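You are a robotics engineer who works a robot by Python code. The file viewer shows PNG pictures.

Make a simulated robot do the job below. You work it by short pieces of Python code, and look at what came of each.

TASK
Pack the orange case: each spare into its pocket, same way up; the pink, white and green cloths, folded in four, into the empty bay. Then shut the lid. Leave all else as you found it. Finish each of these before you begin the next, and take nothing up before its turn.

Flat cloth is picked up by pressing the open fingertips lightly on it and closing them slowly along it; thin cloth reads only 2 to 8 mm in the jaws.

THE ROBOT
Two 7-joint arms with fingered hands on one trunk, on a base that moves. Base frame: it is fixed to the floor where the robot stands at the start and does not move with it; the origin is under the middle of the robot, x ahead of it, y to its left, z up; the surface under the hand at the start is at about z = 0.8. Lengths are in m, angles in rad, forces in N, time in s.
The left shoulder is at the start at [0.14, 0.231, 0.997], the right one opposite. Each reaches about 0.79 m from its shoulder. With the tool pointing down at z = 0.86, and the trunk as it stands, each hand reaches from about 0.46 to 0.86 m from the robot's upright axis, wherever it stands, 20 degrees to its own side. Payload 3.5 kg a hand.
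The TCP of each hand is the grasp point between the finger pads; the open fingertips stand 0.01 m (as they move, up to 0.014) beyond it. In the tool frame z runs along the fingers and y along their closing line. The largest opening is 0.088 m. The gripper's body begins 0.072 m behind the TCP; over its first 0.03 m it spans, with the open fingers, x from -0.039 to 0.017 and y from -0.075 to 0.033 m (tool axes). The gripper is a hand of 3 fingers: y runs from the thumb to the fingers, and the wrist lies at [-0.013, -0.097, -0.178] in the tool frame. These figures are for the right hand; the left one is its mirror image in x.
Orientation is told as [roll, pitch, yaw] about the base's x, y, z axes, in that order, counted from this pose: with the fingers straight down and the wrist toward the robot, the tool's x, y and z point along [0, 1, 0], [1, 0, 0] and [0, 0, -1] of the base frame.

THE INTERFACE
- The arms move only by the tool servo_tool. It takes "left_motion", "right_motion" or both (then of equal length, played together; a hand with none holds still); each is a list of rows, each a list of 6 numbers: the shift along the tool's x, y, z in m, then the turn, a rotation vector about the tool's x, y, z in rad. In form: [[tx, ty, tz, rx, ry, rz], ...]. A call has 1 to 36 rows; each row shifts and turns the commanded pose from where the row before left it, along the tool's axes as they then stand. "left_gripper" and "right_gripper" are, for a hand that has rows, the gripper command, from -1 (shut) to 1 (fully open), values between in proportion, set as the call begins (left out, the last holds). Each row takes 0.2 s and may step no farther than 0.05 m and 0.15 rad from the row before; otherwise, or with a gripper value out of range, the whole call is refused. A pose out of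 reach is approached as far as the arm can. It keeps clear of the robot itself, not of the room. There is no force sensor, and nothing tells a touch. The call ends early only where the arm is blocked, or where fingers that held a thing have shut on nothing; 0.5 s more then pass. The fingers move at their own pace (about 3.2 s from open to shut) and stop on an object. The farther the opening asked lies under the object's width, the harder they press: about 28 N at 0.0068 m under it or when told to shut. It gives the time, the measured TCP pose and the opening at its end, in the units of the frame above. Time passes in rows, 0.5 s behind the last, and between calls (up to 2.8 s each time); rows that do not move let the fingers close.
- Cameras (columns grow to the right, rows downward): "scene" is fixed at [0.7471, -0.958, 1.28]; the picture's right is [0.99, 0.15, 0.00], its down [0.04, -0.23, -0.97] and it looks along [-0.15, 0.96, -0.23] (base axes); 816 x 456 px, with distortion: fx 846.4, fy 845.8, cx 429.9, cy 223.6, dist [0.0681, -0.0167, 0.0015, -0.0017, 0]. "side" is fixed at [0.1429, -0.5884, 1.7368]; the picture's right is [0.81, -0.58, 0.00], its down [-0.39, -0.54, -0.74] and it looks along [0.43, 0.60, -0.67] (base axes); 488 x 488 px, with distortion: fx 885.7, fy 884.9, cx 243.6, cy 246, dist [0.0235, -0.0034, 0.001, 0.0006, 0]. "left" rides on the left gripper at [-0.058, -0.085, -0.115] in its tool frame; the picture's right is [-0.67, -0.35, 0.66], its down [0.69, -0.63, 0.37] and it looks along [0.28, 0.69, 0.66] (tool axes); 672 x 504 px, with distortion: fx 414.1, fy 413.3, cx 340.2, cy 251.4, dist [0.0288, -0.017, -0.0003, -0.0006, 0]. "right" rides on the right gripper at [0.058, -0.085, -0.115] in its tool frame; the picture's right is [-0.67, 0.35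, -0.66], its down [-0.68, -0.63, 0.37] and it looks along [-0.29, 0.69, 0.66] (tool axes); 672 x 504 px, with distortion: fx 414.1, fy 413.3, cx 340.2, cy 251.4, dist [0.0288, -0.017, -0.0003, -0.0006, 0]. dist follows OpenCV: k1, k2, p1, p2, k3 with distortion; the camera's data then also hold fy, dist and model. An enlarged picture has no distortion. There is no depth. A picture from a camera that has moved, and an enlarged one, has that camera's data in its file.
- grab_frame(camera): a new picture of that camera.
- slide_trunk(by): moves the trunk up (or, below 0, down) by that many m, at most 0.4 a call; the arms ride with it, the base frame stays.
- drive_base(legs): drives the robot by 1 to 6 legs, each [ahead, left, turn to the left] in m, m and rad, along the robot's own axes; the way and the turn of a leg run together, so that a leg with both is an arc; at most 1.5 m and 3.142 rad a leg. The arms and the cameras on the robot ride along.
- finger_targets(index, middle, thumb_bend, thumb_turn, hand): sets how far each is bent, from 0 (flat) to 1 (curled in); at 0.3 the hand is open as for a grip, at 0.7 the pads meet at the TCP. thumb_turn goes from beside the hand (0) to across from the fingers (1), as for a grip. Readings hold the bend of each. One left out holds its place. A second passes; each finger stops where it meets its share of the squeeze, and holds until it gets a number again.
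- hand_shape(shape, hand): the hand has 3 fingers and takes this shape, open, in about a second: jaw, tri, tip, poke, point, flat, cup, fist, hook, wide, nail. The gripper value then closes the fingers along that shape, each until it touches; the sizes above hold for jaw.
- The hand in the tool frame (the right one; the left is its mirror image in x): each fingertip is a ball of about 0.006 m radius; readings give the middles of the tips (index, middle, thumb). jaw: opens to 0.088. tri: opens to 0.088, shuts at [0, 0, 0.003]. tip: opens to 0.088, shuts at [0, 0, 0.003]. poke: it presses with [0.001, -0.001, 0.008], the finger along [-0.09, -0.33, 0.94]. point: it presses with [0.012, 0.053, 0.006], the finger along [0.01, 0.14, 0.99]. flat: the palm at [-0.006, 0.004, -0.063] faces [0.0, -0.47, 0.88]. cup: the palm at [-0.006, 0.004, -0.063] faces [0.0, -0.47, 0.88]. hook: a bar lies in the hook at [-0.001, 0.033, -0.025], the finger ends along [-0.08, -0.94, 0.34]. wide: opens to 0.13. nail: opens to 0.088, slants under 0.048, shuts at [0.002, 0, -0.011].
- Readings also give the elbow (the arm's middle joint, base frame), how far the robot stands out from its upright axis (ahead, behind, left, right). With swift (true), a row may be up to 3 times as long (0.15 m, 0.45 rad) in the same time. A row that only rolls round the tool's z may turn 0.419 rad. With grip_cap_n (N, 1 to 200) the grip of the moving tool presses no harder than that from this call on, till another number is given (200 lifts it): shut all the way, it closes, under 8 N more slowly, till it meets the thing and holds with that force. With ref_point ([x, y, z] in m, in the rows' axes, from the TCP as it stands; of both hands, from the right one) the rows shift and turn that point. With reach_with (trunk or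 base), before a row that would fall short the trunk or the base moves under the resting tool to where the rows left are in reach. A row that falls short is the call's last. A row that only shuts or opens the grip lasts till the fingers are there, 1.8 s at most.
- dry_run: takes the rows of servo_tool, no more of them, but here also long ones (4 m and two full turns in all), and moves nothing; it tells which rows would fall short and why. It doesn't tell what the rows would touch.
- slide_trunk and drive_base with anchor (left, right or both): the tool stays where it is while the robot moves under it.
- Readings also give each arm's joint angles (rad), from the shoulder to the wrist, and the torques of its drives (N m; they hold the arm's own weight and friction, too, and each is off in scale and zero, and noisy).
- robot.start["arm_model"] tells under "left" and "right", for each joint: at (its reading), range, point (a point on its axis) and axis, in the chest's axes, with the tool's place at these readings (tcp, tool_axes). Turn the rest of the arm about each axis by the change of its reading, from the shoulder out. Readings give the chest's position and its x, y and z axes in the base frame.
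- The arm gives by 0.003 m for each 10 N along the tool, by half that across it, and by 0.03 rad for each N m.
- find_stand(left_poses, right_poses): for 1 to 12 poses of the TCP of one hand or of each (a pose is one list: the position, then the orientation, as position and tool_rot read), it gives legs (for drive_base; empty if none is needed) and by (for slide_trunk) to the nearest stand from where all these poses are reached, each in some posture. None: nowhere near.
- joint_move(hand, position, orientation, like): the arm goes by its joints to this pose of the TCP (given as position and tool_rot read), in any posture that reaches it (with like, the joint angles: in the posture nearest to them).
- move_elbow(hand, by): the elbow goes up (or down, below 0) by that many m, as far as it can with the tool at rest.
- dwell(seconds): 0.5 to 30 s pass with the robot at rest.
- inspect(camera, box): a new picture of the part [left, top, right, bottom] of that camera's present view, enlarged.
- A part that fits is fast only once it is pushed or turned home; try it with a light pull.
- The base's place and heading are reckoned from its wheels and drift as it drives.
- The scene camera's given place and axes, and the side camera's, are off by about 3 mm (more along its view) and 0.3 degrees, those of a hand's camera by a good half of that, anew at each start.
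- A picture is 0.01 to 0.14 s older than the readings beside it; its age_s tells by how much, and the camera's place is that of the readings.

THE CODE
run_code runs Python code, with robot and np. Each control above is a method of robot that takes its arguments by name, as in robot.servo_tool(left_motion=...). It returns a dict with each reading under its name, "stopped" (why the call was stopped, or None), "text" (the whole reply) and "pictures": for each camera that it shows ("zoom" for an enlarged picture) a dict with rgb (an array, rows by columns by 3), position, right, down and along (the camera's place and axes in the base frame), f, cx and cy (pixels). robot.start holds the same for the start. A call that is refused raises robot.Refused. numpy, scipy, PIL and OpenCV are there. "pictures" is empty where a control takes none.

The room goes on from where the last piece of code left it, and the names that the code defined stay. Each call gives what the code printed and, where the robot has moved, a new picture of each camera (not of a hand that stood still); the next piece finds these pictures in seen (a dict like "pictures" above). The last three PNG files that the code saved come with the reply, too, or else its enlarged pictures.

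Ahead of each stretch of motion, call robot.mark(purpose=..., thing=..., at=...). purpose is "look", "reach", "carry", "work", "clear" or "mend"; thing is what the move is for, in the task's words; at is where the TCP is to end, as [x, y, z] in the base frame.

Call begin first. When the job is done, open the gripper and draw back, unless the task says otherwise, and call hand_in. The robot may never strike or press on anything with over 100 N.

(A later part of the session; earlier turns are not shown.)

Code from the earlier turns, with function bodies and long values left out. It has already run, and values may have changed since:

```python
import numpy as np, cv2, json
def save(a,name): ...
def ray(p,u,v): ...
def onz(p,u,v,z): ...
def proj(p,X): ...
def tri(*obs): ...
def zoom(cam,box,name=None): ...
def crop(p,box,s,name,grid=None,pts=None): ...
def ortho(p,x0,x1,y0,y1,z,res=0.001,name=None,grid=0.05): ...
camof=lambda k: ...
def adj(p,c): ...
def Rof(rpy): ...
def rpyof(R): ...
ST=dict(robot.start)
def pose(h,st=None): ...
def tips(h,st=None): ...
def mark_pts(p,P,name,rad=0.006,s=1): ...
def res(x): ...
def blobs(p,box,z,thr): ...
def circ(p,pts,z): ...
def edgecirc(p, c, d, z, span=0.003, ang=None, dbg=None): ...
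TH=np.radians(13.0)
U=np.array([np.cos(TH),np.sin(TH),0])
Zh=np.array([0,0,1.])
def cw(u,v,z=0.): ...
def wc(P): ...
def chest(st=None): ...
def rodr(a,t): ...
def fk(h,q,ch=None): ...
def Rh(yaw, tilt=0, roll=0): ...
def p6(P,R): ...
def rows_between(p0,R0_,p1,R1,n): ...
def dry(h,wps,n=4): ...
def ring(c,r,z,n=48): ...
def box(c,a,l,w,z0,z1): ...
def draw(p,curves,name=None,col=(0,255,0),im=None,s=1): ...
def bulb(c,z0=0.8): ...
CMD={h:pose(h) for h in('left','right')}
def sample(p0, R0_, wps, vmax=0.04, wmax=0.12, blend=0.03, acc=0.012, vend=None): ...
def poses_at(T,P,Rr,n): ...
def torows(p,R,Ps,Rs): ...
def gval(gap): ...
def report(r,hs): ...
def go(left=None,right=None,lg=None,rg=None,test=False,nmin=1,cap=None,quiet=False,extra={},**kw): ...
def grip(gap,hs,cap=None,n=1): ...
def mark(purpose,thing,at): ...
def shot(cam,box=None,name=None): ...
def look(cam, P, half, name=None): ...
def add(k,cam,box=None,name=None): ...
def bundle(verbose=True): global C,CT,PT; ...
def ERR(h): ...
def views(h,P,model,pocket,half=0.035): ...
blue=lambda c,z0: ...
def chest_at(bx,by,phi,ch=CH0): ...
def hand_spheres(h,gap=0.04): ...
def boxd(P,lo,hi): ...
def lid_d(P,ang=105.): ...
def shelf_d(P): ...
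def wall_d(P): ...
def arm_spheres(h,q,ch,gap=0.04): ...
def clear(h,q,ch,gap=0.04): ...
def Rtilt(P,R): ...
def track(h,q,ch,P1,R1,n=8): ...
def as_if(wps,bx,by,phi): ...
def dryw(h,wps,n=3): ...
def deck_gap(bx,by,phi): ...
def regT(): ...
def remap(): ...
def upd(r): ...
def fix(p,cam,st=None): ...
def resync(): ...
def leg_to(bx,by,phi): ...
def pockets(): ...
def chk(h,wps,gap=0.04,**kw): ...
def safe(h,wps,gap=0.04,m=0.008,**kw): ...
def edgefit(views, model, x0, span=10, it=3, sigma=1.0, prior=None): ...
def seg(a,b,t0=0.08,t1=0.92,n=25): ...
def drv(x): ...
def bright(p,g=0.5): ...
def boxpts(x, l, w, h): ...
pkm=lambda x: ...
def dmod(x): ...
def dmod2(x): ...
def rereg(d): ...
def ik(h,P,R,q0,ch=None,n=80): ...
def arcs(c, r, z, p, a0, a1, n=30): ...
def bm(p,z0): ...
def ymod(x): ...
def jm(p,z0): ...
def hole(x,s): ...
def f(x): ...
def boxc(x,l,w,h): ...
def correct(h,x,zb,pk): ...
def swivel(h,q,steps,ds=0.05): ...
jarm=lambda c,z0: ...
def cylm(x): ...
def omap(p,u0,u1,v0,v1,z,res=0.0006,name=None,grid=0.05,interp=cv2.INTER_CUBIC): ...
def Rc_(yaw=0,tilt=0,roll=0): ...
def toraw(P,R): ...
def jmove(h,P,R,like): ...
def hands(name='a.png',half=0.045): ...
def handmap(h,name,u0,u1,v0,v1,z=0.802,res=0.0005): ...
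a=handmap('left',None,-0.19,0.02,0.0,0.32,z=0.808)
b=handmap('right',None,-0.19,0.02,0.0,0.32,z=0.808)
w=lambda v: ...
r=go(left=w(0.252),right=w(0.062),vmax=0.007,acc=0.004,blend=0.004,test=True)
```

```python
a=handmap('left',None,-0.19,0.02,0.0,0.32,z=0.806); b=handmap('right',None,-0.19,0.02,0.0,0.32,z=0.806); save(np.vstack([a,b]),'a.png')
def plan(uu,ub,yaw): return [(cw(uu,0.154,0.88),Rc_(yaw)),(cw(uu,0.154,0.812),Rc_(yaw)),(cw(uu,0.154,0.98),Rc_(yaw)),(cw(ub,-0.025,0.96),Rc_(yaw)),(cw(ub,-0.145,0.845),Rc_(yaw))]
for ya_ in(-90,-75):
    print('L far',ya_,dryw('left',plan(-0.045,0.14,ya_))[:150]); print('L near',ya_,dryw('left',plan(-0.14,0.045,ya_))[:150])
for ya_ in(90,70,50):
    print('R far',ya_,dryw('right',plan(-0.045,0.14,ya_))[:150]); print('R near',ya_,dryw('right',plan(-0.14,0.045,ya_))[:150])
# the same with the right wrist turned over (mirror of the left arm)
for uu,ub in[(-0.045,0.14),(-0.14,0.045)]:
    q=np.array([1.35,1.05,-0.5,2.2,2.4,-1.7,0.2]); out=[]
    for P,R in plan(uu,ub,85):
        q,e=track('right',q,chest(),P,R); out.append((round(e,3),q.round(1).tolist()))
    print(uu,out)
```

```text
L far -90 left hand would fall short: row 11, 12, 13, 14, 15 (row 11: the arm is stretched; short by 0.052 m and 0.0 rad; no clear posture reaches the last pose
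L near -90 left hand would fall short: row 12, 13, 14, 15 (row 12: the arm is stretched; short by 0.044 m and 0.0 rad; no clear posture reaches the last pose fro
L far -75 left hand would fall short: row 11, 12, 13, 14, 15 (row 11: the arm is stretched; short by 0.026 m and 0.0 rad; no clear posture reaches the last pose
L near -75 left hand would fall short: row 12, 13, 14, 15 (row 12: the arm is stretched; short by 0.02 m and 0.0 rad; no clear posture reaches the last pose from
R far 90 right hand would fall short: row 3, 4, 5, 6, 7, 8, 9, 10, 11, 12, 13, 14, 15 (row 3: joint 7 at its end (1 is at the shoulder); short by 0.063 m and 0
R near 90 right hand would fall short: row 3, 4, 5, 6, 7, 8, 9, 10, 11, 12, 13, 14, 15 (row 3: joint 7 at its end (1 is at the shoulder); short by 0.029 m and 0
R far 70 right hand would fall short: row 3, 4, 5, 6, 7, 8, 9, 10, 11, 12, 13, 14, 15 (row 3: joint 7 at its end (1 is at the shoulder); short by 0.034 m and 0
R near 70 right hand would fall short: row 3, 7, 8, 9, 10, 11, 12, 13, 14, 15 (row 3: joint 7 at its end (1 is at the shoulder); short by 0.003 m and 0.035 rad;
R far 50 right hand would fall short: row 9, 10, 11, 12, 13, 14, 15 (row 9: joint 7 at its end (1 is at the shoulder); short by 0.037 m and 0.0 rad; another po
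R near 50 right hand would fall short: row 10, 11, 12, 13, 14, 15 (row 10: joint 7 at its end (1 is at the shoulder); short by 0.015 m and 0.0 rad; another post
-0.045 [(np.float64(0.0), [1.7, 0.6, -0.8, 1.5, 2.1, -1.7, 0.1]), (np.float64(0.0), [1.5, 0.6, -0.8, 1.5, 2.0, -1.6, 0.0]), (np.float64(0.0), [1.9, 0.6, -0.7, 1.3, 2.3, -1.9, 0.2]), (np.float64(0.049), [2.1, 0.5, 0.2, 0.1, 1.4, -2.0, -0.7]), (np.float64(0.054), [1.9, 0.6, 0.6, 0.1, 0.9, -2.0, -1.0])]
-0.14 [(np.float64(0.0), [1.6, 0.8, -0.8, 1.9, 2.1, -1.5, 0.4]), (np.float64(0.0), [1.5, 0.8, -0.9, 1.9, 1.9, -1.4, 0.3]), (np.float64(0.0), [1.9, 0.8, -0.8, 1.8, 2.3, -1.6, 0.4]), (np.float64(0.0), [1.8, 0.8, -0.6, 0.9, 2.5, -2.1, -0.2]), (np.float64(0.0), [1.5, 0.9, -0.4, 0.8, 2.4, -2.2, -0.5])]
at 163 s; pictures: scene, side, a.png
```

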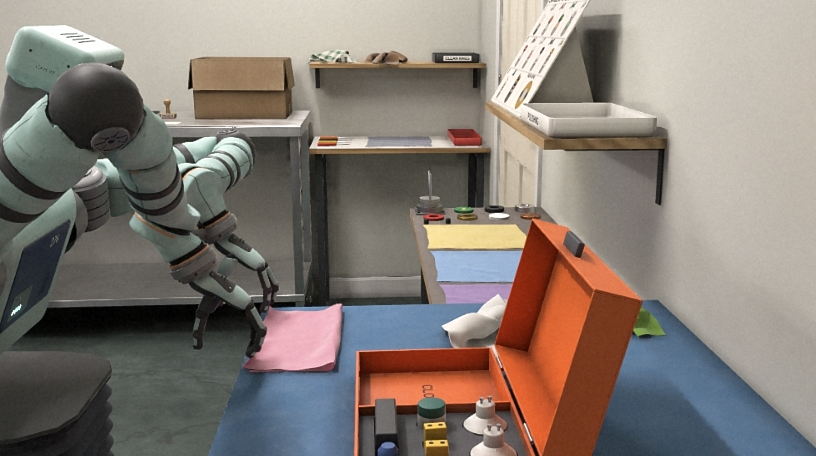

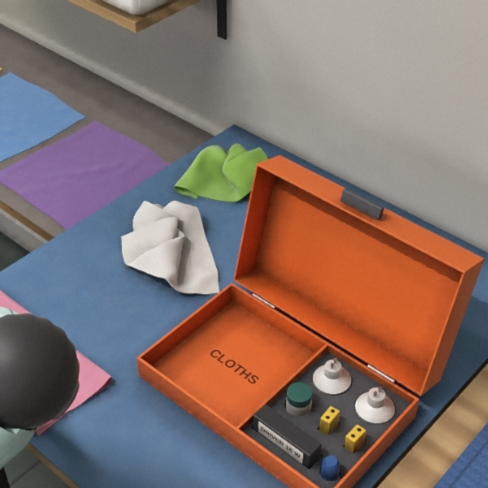

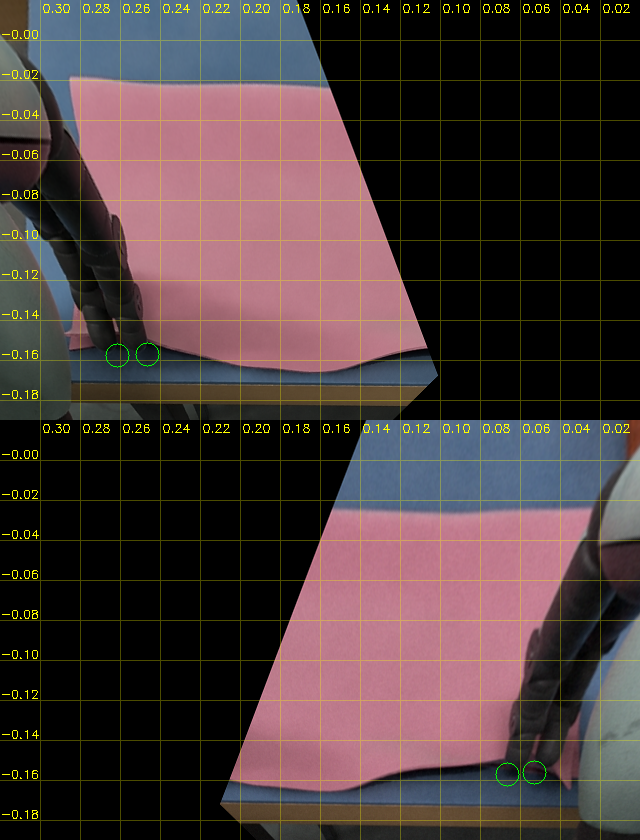

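```python
b=cw(-0.52,0.05); ch=chest_at(b[0],b[1],TH)
for h,uu,ub,ya_ in[('left',-0.135,0.048,-88),('right',-0.045,0.138,88)]:
    q=np.array([1.35,1.05,-0.5,2.2,2.4,-1.7,0.2])
    for P,R in plan(uu,ub,ya_):
        q,e=track(h,q,ch,P,R); print(h,round(e,3),q.round(1),clear(h,q,ch)[:2],wc(fk(h,q,ch)[2][3]).round(2))
PR=cw(-0.17,-0.02,0.96); RR=Rc_(70)
qr,e=track('right',np.array([1.5,1.1,-0.7,2.0,2.3,-1.6,0.5]),chest(),PR,RR); print(qr.round(2),e)
q0,e=track('right',np.array(ST['right_joint angles']),chest(),cw(-0.17,-0.02,0.96),Rc_(10,5)); print(q0.round(2))
for t in np.linspace(0,1,9):
    p,R,pts,_=fk('right',q0+(qr-q0)*t); print(wc(p).round(3),R[:,2].round(2),wc(pts[3]).round(3),clear('right',q0+(qr-q0)*t,chest())[0])
```

```text
left 0.0 [ 1.4  1.3 -0.6  2.4  2.3 -1.5  0.3] (np.float64(0.331), 5) [-0.19  0.52  0.97]
left 0.0 [ 1.2  1.3 -0.6  2.4  2.  -1.3  0.2] (np.float64(0.324), 6) [-0.2   0.53  0.93]
left 0.0 [ 1.7  1.3 -0.6  2.2  2.6 -1.6  0.4] (np.float64(0.354), 5) [-0.18  0.51  1.04]
left 0.0 [ 1.9  0.5 -0.8  1.3  2.2 -1.7  0.2] (np.float64(0.152), 4) [-0.08  0.3   1.01]
left 0.0 [ 1.8  0.1 -0.8  1.   1.8 -1.5  0. ] (np.float64(0.124), 5) [-0.09  0.19  0.95]
right 0.0 [ 1.8  0.6 -0.9  1.7  2.  -1.5  0.4] (np.float64(0.24), 26) [-0.08 -0.21  0.96]
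right 0.0 [ 1.6  0.5 -1.   1.8  1.8 -1.4  0.4] (np.float64(0.224), 15) [-0.09 -0.22  0.92]
right 0.0 [ 2.   0.6 -0.8  1.6  2.2 -1.7  0.5] (np.float64(0.265), 33) [-0.08 -0.2   1.03]
right 0.0 [ 1.9  0.7 -0.6  0.9  2.4 -2.1 -0.1] (np.float64(0.065), 4) [-0.08 -0.24  1.01]
right 0.0 [ 1.5  0.8 -0.5  1.1  2.3 -2.  -0.3] (np.float64(0.036), 5) [-0.11 -0.32  0.93]
[ 1.53  1.41 -0.55  2.13  2.44 -1.58  0.41] 5.557696831964044e-10
[ 2.38  1.47 -1.43  2.33 -1.98  1.62 -2.4 ]
[-0.17 -0.02  0.96] [-0.08 -0.03 -1.  ] [-0.34  -0.32   1.135] 0.339
[-0.23   0.069  0.979] [-0.52  0.36 -0.77] [-0.332 -0.322  1.122] 0.389
[-0.262  0.132  1.06 ] [-0.72  0.67 -0.18] [-0.326 -0.325  1.109] 0.433
[-0.233  0.147  1.158] [-0.44  0.77  0.46] [-0.321 -0.327  1.095] 0.427
[-0.152  0.118  1.209] [0.2  0.67 0.71] [-0.318 -0.331  1.081] 0.375
[-0.071  0.07   1.182] [0.78 0.49 0.39] [-0.316 -0.334  1.066] 0.343
[-0.042  0.028  1.096] [ 0.92  0.31 -0.26] [-0.316 -0.338  1.051] 0.281
[-0.083  0.002  1.007] [ 0.56  0.16 -0.81] [-0.317 -0.343  1.036] 0.29
[-0.17 -0.02  0.96] [-0.  0. -1.] [-0.32  -0.347  1.02 ] 0.354
at 163 s; pictures: none, as the robot has not moved
```

```python
mark('reach','pink cloth',cw(-0.045,0.154,0.812))
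wl=[(cw(-0.19,0.255,0.86),Rc_(-5,8)),(cw(-0.225,0.27,0.90),Rc_(-88))]; wr=[(cw(-0.19,0.06,0.86),Rc_(0,8)),(cw(-0.16,0.0,0.95),Rc_(12,4))]
r=go(left=wl,right=wr,test=True); assert 'short' not in r['text']
go(left=wl,right=wr,lg=0.066,rg=0.066)
print(wc(np.array(ST['left_elbow'])).round(2))
PR=cw(-0.155,0.03,0.95); RR=Rc_(85)
qr,e=track('right',qr,chest(),PR,RR)
try: r=jmove('right',PR,RR,qr)
except robot.Refused as ex: print('refused',ex)
```

```text
16 rows: every row is in reach
left [0.203  0.3333 0.8997] rpy [ -0.2   0.  -75.2] err mm [ 0.3 -0.3 -0.3] gap 0.0642 q [ 1.38  1.44 -0.56  2.34  2.42 -1.41  0.15]
right [0.3267 0.0845 0.9495] rpy [-0.1  4.2 24.9] err mm [-0.1 -0.6 -0.5] gap 0.0667 q [ 2.67  1.39 -1.82  2.32 -1.91  1.36 -2.27]
[-0.32  0.62  1.  ]
right [0.3251 0.1155 0.95  ] rpy [ 0.1 -0.2 98.1] err mm [0.2 0.  0. ] gap 0.0667 q [ 1.64  1.18 -0.67  2.01  2.45 -1.63  0.26]
at 171 s; pictures: scene, right, left, side
```

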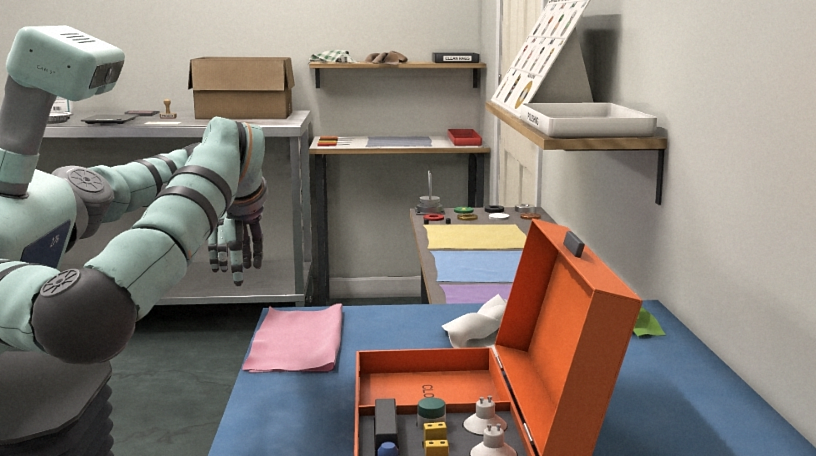

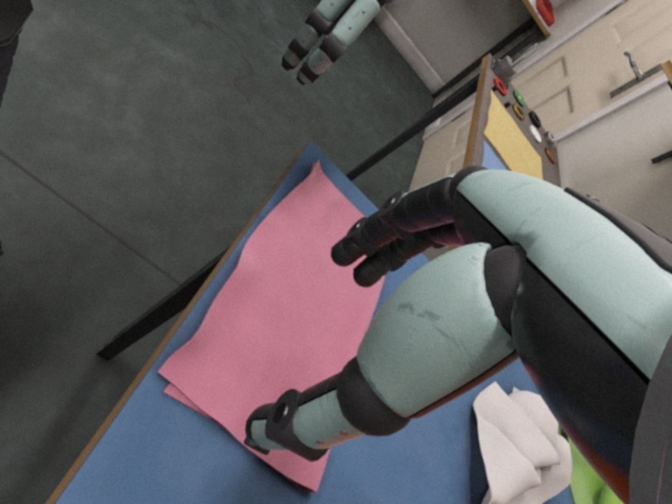

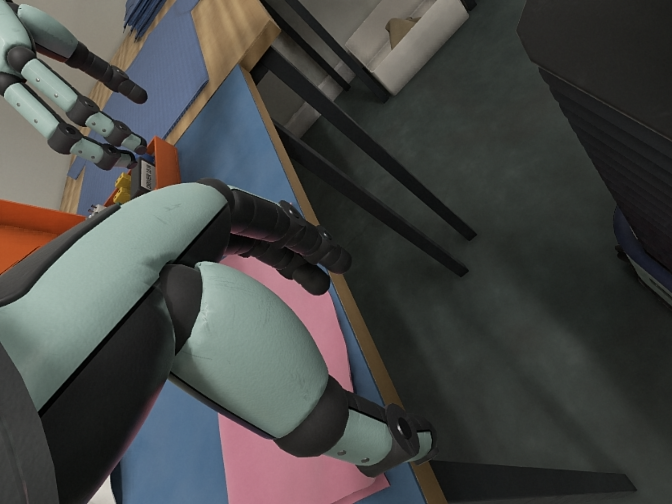

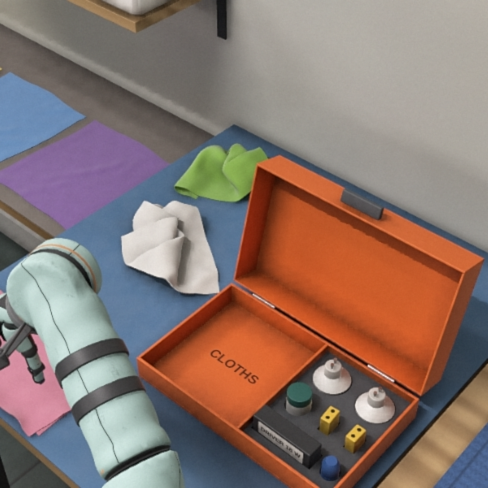

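```python
p=look('scene',cw(-0.09,0.15,0.81),0.075,'c.png'); PS=p
b=cw(-0.52,0.05); lg=leg_to(b[0],b[1],TH); print(lg)
r=upd(robot.drive_base(legs=[lg])); print(r['stopped'],wc(np.r_[ST['robot x, y, heading'][:2],0]),np.degrees(ST['robot x, y, heading'][2])); resync()
RLn=Rc_(-90,-1); RRf=Rc_(90,-1)
wl=[(cw(-0.133,0.156,0.845),RLn)]; wr=[(cw(-0.045,0.10,0.90),RRf),(cw(-0.045,0.152,0.85),RRf)]
r=go(left=wl,right=wr,test=True); assert 'short' not in r['text']
go(left=wl,right=wr)
print(wc(np.array(ST['left_elbow'])).round(2),wc(np.array(ST['right_elbow'])).round(2))
a=handmap('left',None,-0.19,0.02,-0.02,0.32,z=0.804); b=handmap('right',None,-0.19,0.02,-0.02,0.32,z=0.804); save(np.vstack([a,b]),'a.png')
p=look('scene',cw(-0.09,0.15,0.84),0.075); mark_pts(p,np.vstack([tips('left'),tips('right')]),'b.png')
```

```text
[0.10760263050653421, -0.08574008602783685, 0.012892802759262856]
None [-0.51736847  0.05137918  0.        ] 12.719663051904275
9 rows: every row is in reach
left [0.3179 0.2437 0.845 ] rpy [ -0.2  -1.2 -77.2] err mm [-0.1  0.5  0. ] gap 0.0642 q [ 1.29  1.31 -0.65  2.43  2.17 -1.32  0.19]
right [0.4047 0.26   0.8493] rpy [ 1.000e-01 -1.000e+00  1.032e+02] err mm [ 0.1  0.9 -0.7] gap 0.0667 q [ 1.7   0.56 -0.96  1.77  1.91 -1.43  0.35]
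[-0.2   0.53  0.96] [-0.08 -0.22  0.95]
at 175 s; pictures: scene, right, left, side, c.png, a.png, b.png
```

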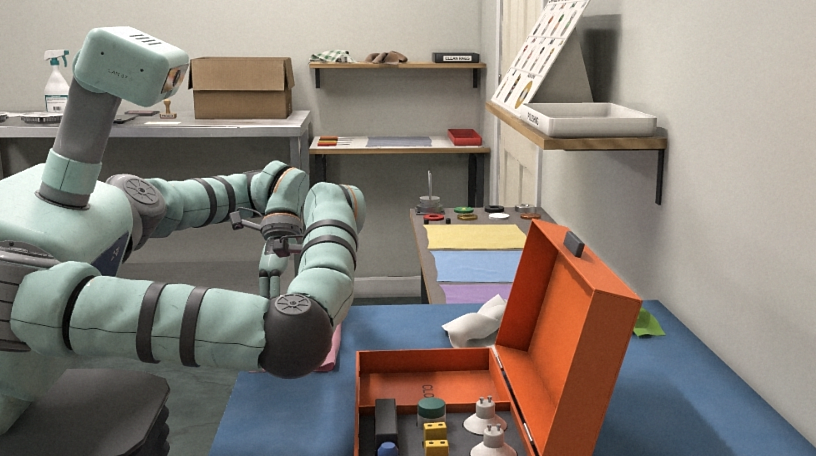

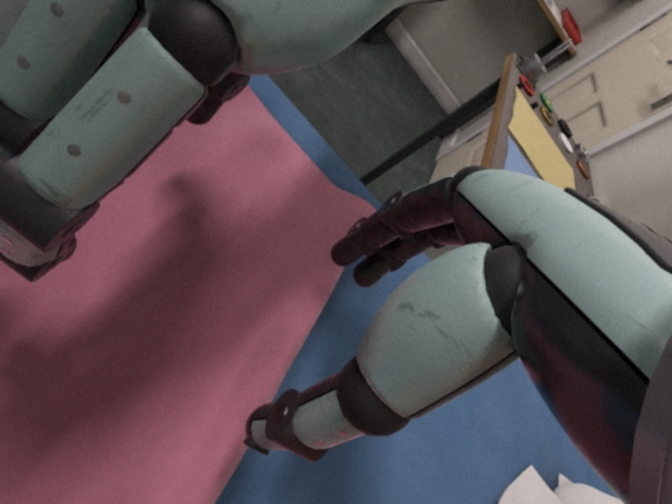

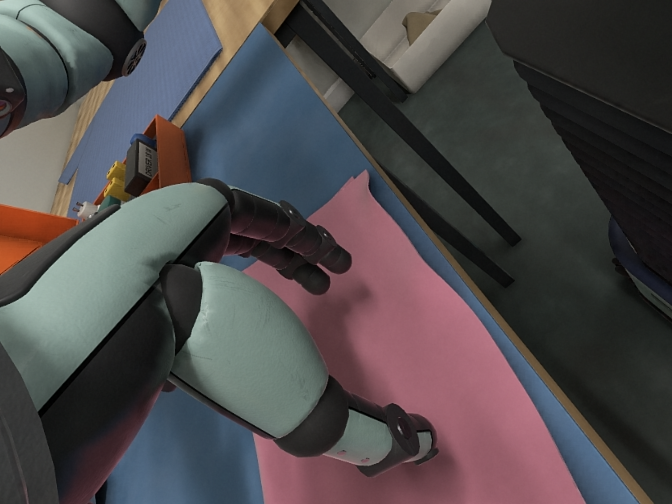

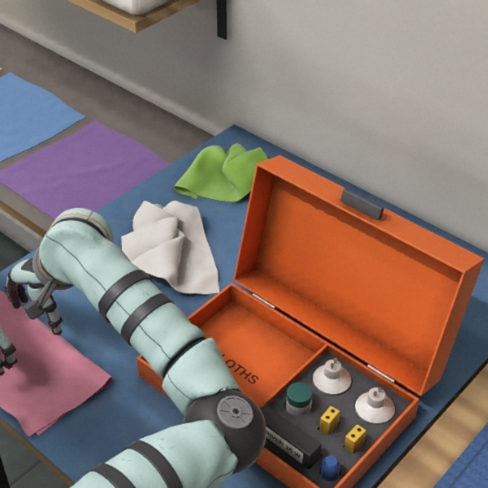

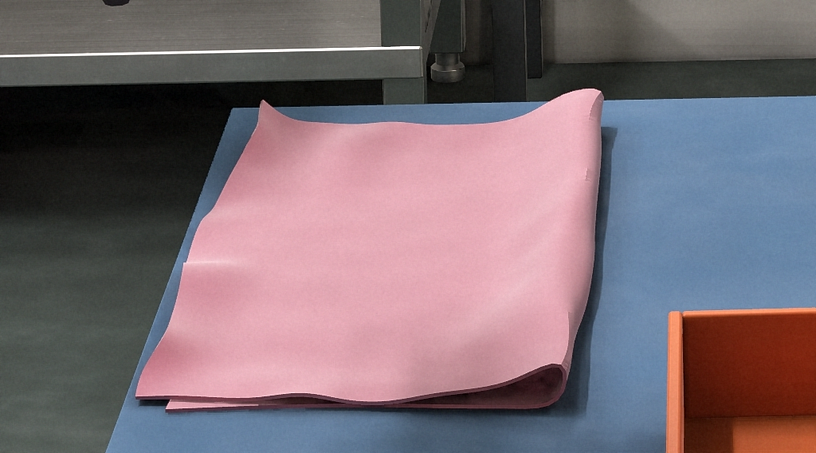

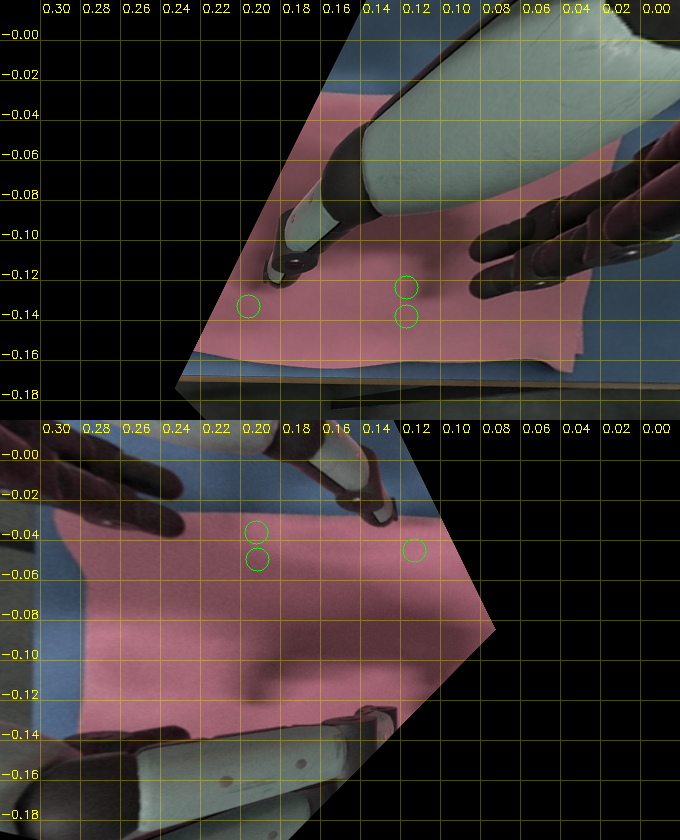

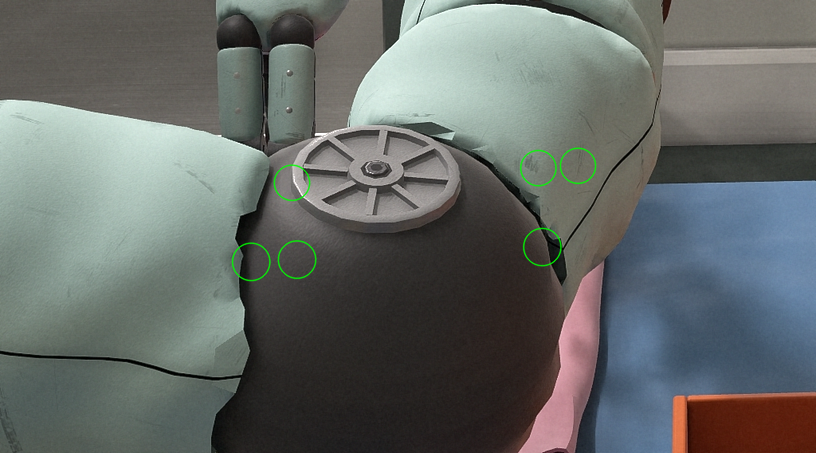

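```python
el=ERR('left')*[1,1,0]; er=ERR('right')*[1,1,0]
gl=cw(-0.134,0.1535); gr=cw(-0.048,0.1545)
T0={h:np.array(ST[h+'_joint torques']) for h in CMD}
go(left=[(gl+[0,0,0.822]-el,RLn),(gl+[0,0,0.8105]-el,RLn,0.005)],right=[(gr+[0,0,0.822]-er,RRf),(gr+[0,0,0.8108]-er,RRf,0.005)],vmax=0.012,acc=0.004,blend=0.003)
for h in CMD: print((np.array(ST[h+'_joint torques'])-T0[h]).round(1))
grip(0,['left','right'],cap=7)
hands(half=0.08); look('side',cw(-0.09,0.15,0.81),0.12,'b.png');
```

```text
left [0.3175 0.2403 0.8111] rpy [ -0.2  -1.1 -77.1] err mm [-0.2  0.3  0.6] gap 0.0642 q [ 1.21  1.27 -0.69  2.44  2.04 -1.29  0.17]
right [0.4007 0.2606 0.8112] rpy [ 1.000e-01 -1.000e+00  1.032e+02] err mm [-0.4  0.6  0.4] gap 0.0667 q [ 1.61  0.53 -0.98  1.78  1.81 -1.4   0.33]
[-0.1 -0.7 -0.6  0.4 -0.1 -0.2  0. ]
[ 0.  -0.1 -1.  -0.2 -0.1 -0.3  0. ]
left [0.3182 0.2398 0.8123] rpy [ -0.2  -1.1 -77.1] err mm [ 0.5 -0.2  1.8] gap 0.0 q [ 1.21  1.27 -0.69  2.43  2.04 -1.29  0.17]
right [0.4011 0.2598 0.8117] rpy [ 1.000e-01 -9.000e-01  1.031e+02] err mm [ 0.  -0.2  0.9] gap 0.0 q [ 1.61  0.53 -0.98  1.78  1.81 -1.4   0.33]
  tips [[-0.0063, 0.0004, 0.0026], [0.0089, 0.0004, 0.0023], [0.0007, -0.0129, 0.0029]]
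  tips [[0.0065, -0.001, 0.0018], [-0.0091, 0.0087, 0.0026], [0.0009, -0.0123, 0.0027]]
at 181 s; pictures: scene, right, left, side, a.png, b.png
```

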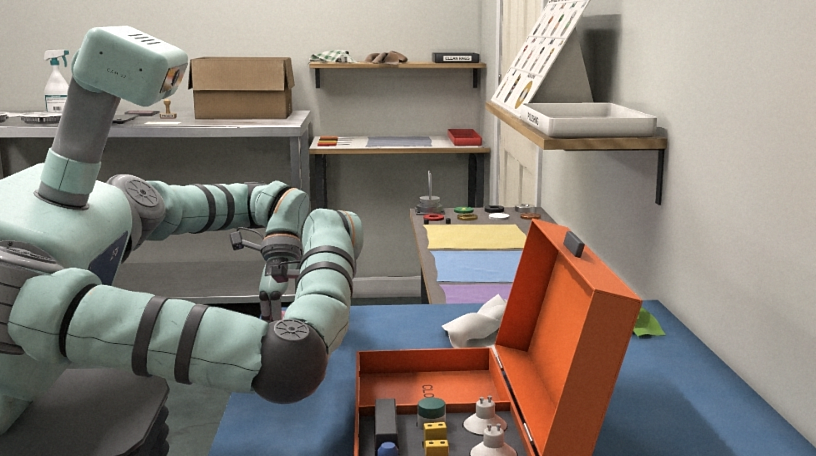

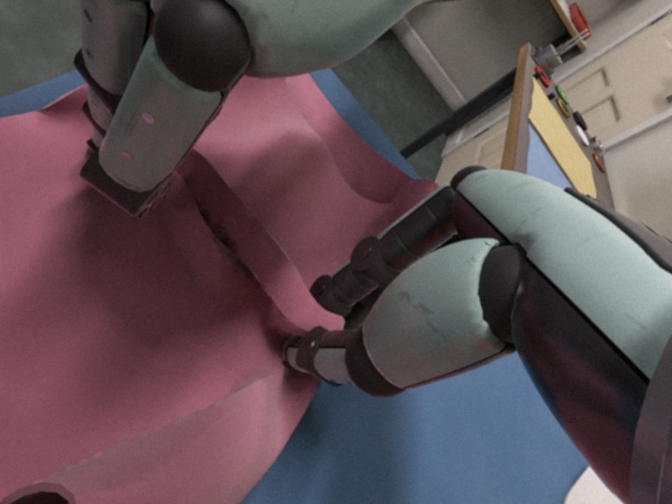

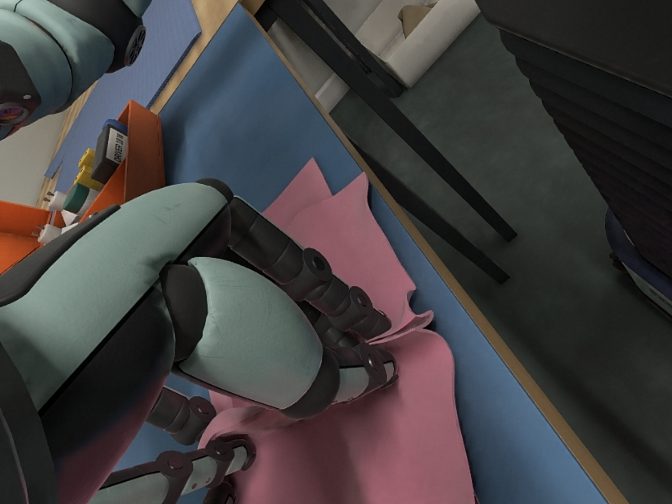

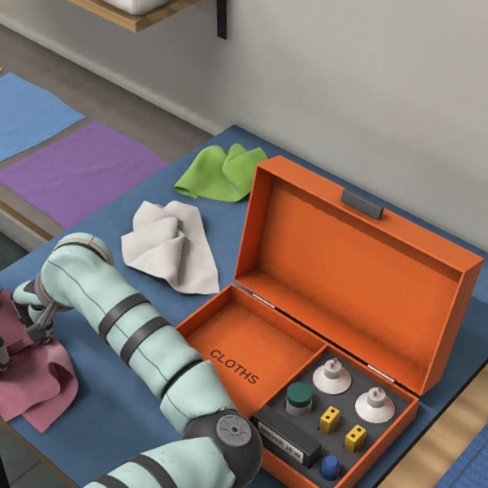

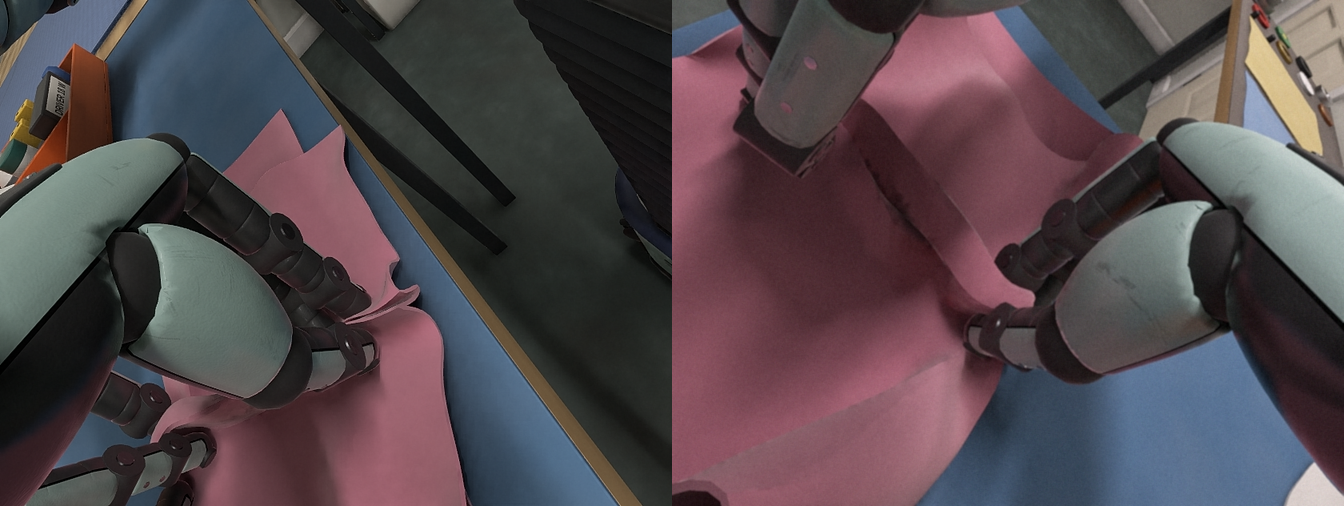

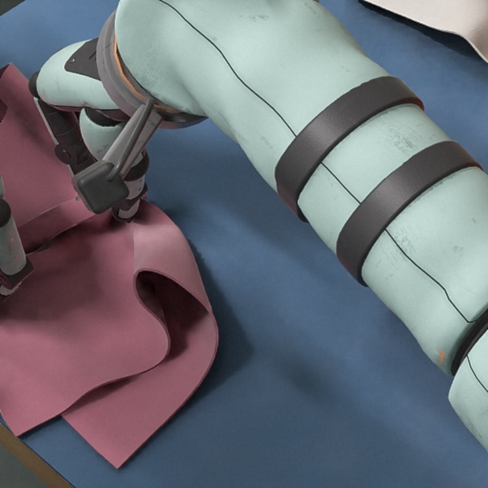

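```python
cl=CMD['left'][0].copy(); cr=CMD['right'][0].copy()
mark('mend','pink cloth',cl+0.028*U+0.008*Zh)
go(left=[(cl+0.008*Zh+0.002*U,RLn),(cl+0.028*U+0.009*Zh,RLn)],right=[(cr+0.008*Zh+0.002*U,RRf),(cr+0.026*U+0.009*Zh,RRf)],vmax=0.008,acc=0.004,blend=0.004)
handmap('left','a.png',-0.19,-0.04,0.0,0.28,z=0.802,res=0.0004); look('side',cw(-0.09,0.12,0.81),0.12,'b.png');
```

```text
left [0.3454 0.247  0.8192] rpy [ -0.3  -1.2 -77.2] err mm [ 0.5  0.7 -0.3] gap 0.0 q [ 1.25  1.24 -0.7   2.33  2.1  -1.32  0.11]
right [0.4263 0.267  0.8191] rpy [  0.2  -1.  103.2] err mm [-0.1  1.2 -0.7] gap 0.0 q [ 1.64  0.52 -0.96  1.68  1.87 -1.42  0.24]
at 182 s; pictures: scene, right, left, side, a.png, b.png
```

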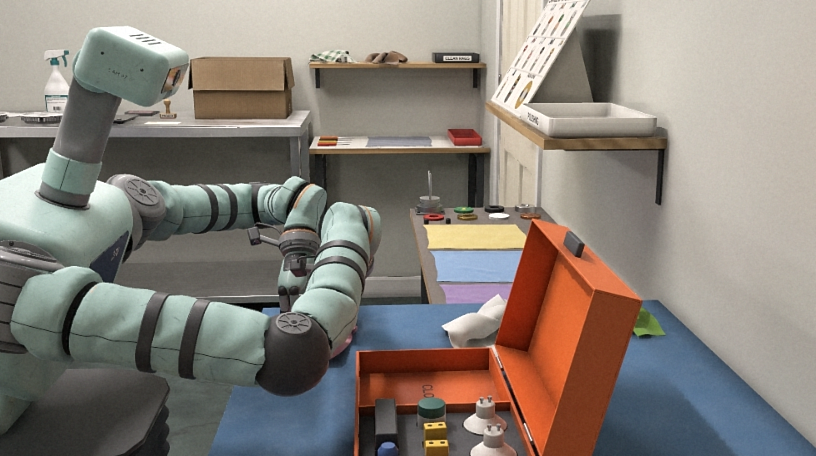

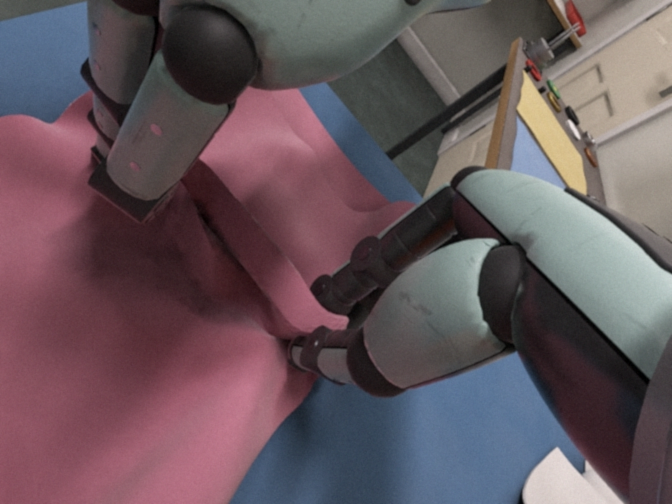

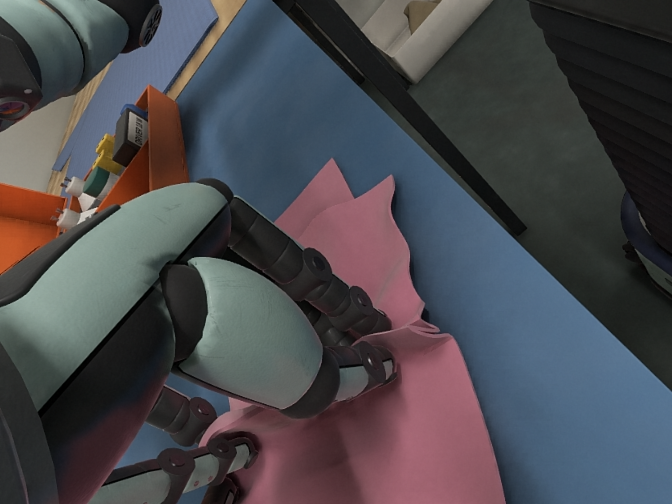

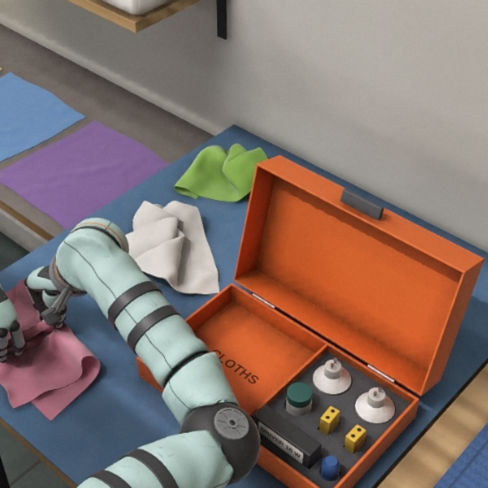

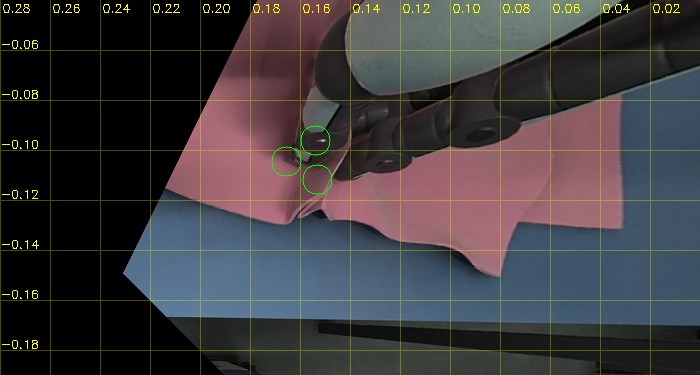

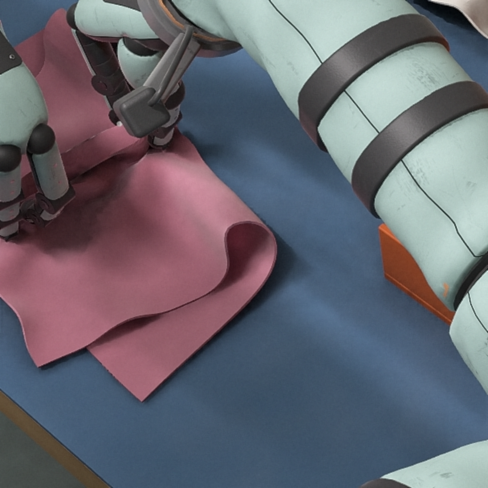

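```python
a=shot('left',[350,270,470,360]); b=shot('left',[170,370,330,490]); save(np.hstack([bright(a,0.7)['rgb'],bright(b,0.7)['rgb']]),'a.png')
b=shot('right',[170,180,390,400]); save(bright(b,0.7)['rgb'],'b.png')
print(ST['left_fingertips'],ST['right_fingertips'])
```

```text
[[-0.0063, 0.0004, 0.0026], [0.0092, -0.0005, 0.0029], [0.0008, -0.0118, 0.0026]] [[0.0067, -0.0015, 0.0033], [-0.0095, 0.0068, 0.0028], [0.0005, -0.0112, 0.0026]]
at 182 s; pictures: a.png, b.png
```

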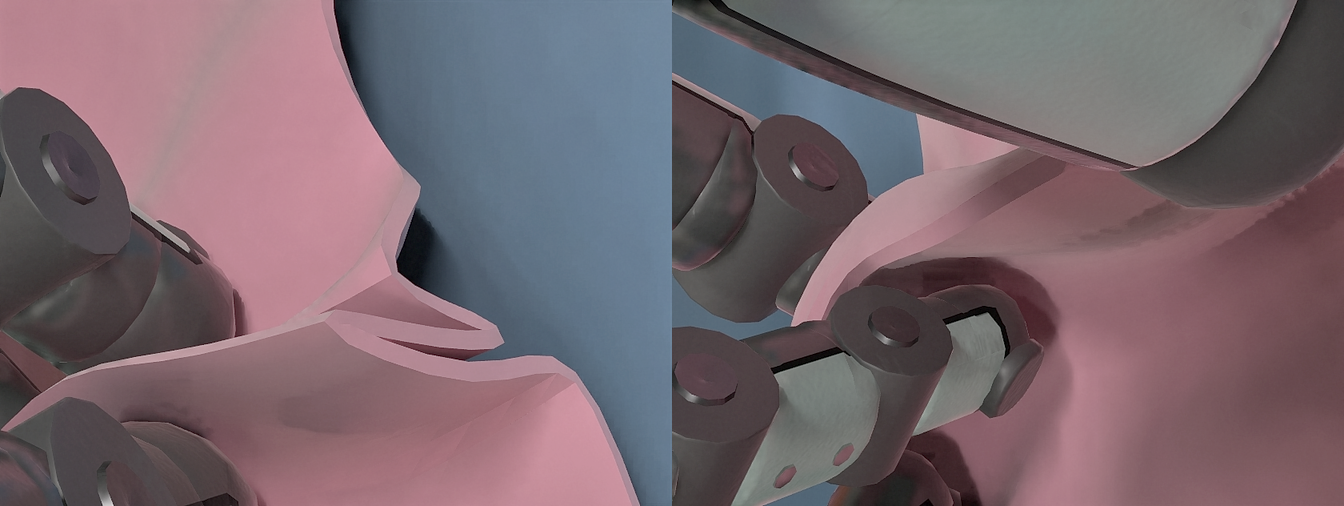

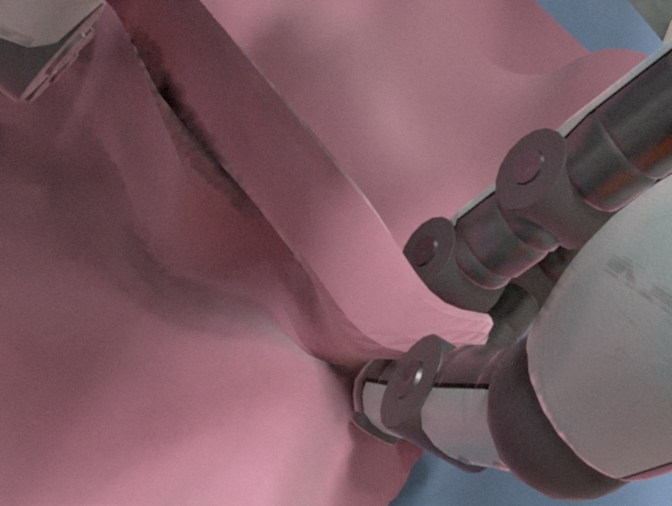

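```python
def hh(Pl,Rl,Pr,Rr,gl=0.0,gr=0.0):
    a,ra=hand_spheres('left',gl); b,rb=hand_spheres('right',gr); A=Pl+a@Rl.T; B=Pr+b@Rr.T
    D=np.linalg.norm(A[:,None]-B[None],axis=2)-ra[:,None]-rb[None]; i,j=np.unravel_index(D.argmin(),D.shape); return round(D.min(),3),int(i),int(j)
cl=CMD['left'][0].copy(); RL2=Rc_(-90,-1,14); P=cl+0.024*U-0.003*Zh
print(hh(*CMD['left'],*CMD['right']),hh(P,RL2,*CMD['right'],gl=0.05))
r=go(left=[(P,RL2)],test=True); assert 'short' not in r['text']
go(left=[(P,RL2)],vmax=0.01,wmax=0.05,acc=0.004)
handmap('left','a.png',-0.17,-0.02,0.0,0.28,z=0.802,res=0.0004); look('side',cw(-0.08,0.12,0.81),0.12,'b.png');
```

```text
(np.float64(0.034), 13, 3) (np.float64(0.032), 13, 3)
5 rows: every row is in reach
left [0.369  0.2515 0.8158] rpy [ 14.1  -1.  -77. ] err mm [ 0.7 -0.2 -0.7] gap 0.0 q [ 1.2   1.24 -0.66  2.41  1.82 -1.27  0.11]
at 185 s; pictures: scene, left, side, a.png, b.png
```

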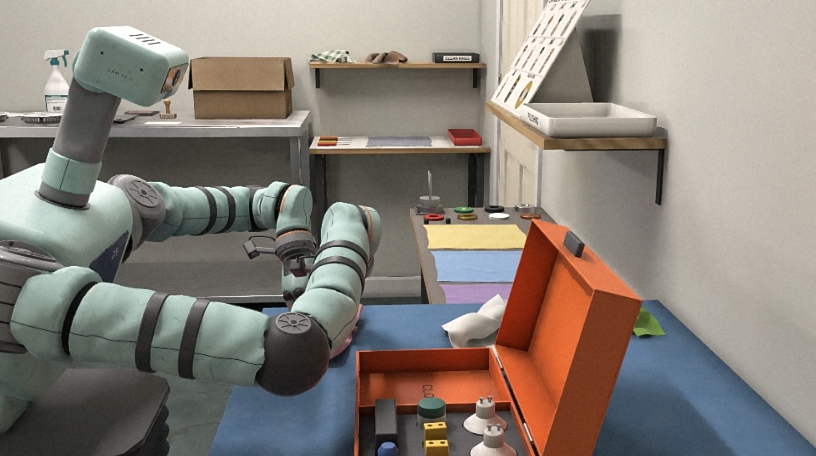

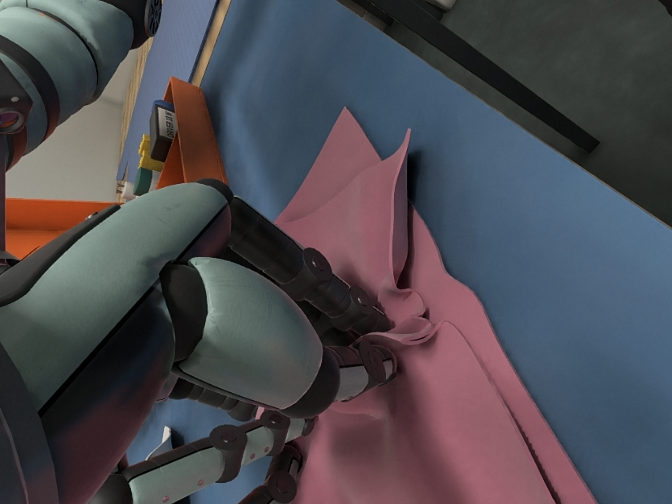

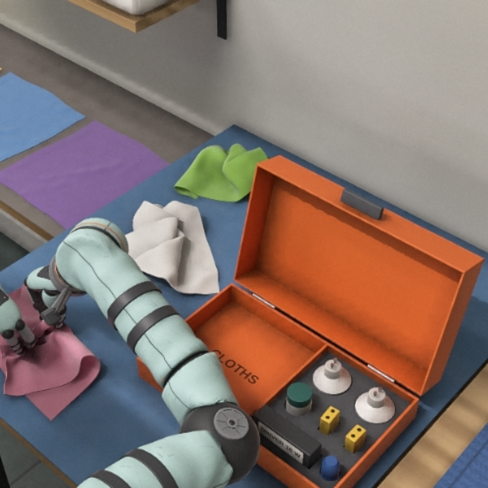

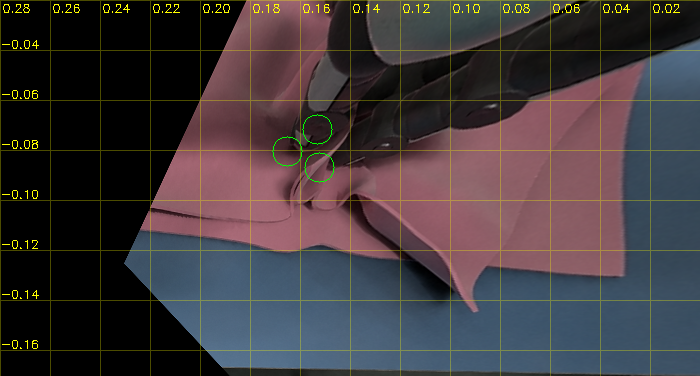

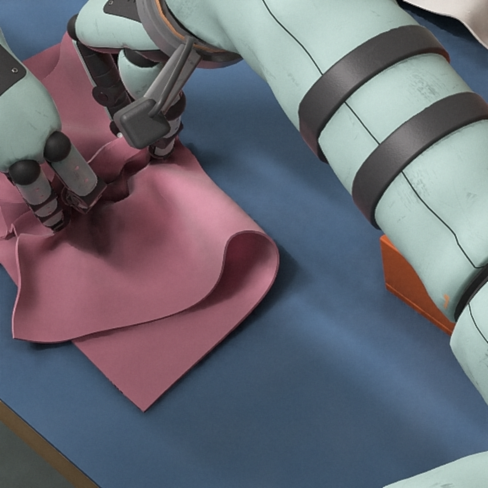

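```python
cl=CMD['left'][0].copy(); RL3=Rc_(-88,-1,9)
go(left=[(cl+0.003*Zh,RL2)],lg=0.036,nmin=5)
go(left=[(cl+0.025*Zh-0.002*U,RL2),(cw(-0.108,0.156,0.842),RL3)],vmax=0.012,blend=0.008)
handmap('left','a.png',-0.17,-0.02,0.0,0.28,z=0.802,res=0.0004); look('side',cw(-0.08,0.12,0.81),0.12,'b.png');
```

```text
left [0.3686 0.2519 0.8186] rpy [ 14.2  -1.  -77. ] err mm [ 0.3  0.2 -0.9] gap 0.0363 q [ 1.21  1.25 -0.66  2.41  1.83 -1.27  0.11]
left [0.3422 0.2487 0.8408] rpy [  9.1  -0.9 -75.1] err mm [-0.1 -0.1 -1.2] gap 0.0363 q [ 1.28  1.31 -0.65  2.46  1.96 -1.29  0.22]
at 188 s; pictures: scene, left, side, a.png, b.png
```

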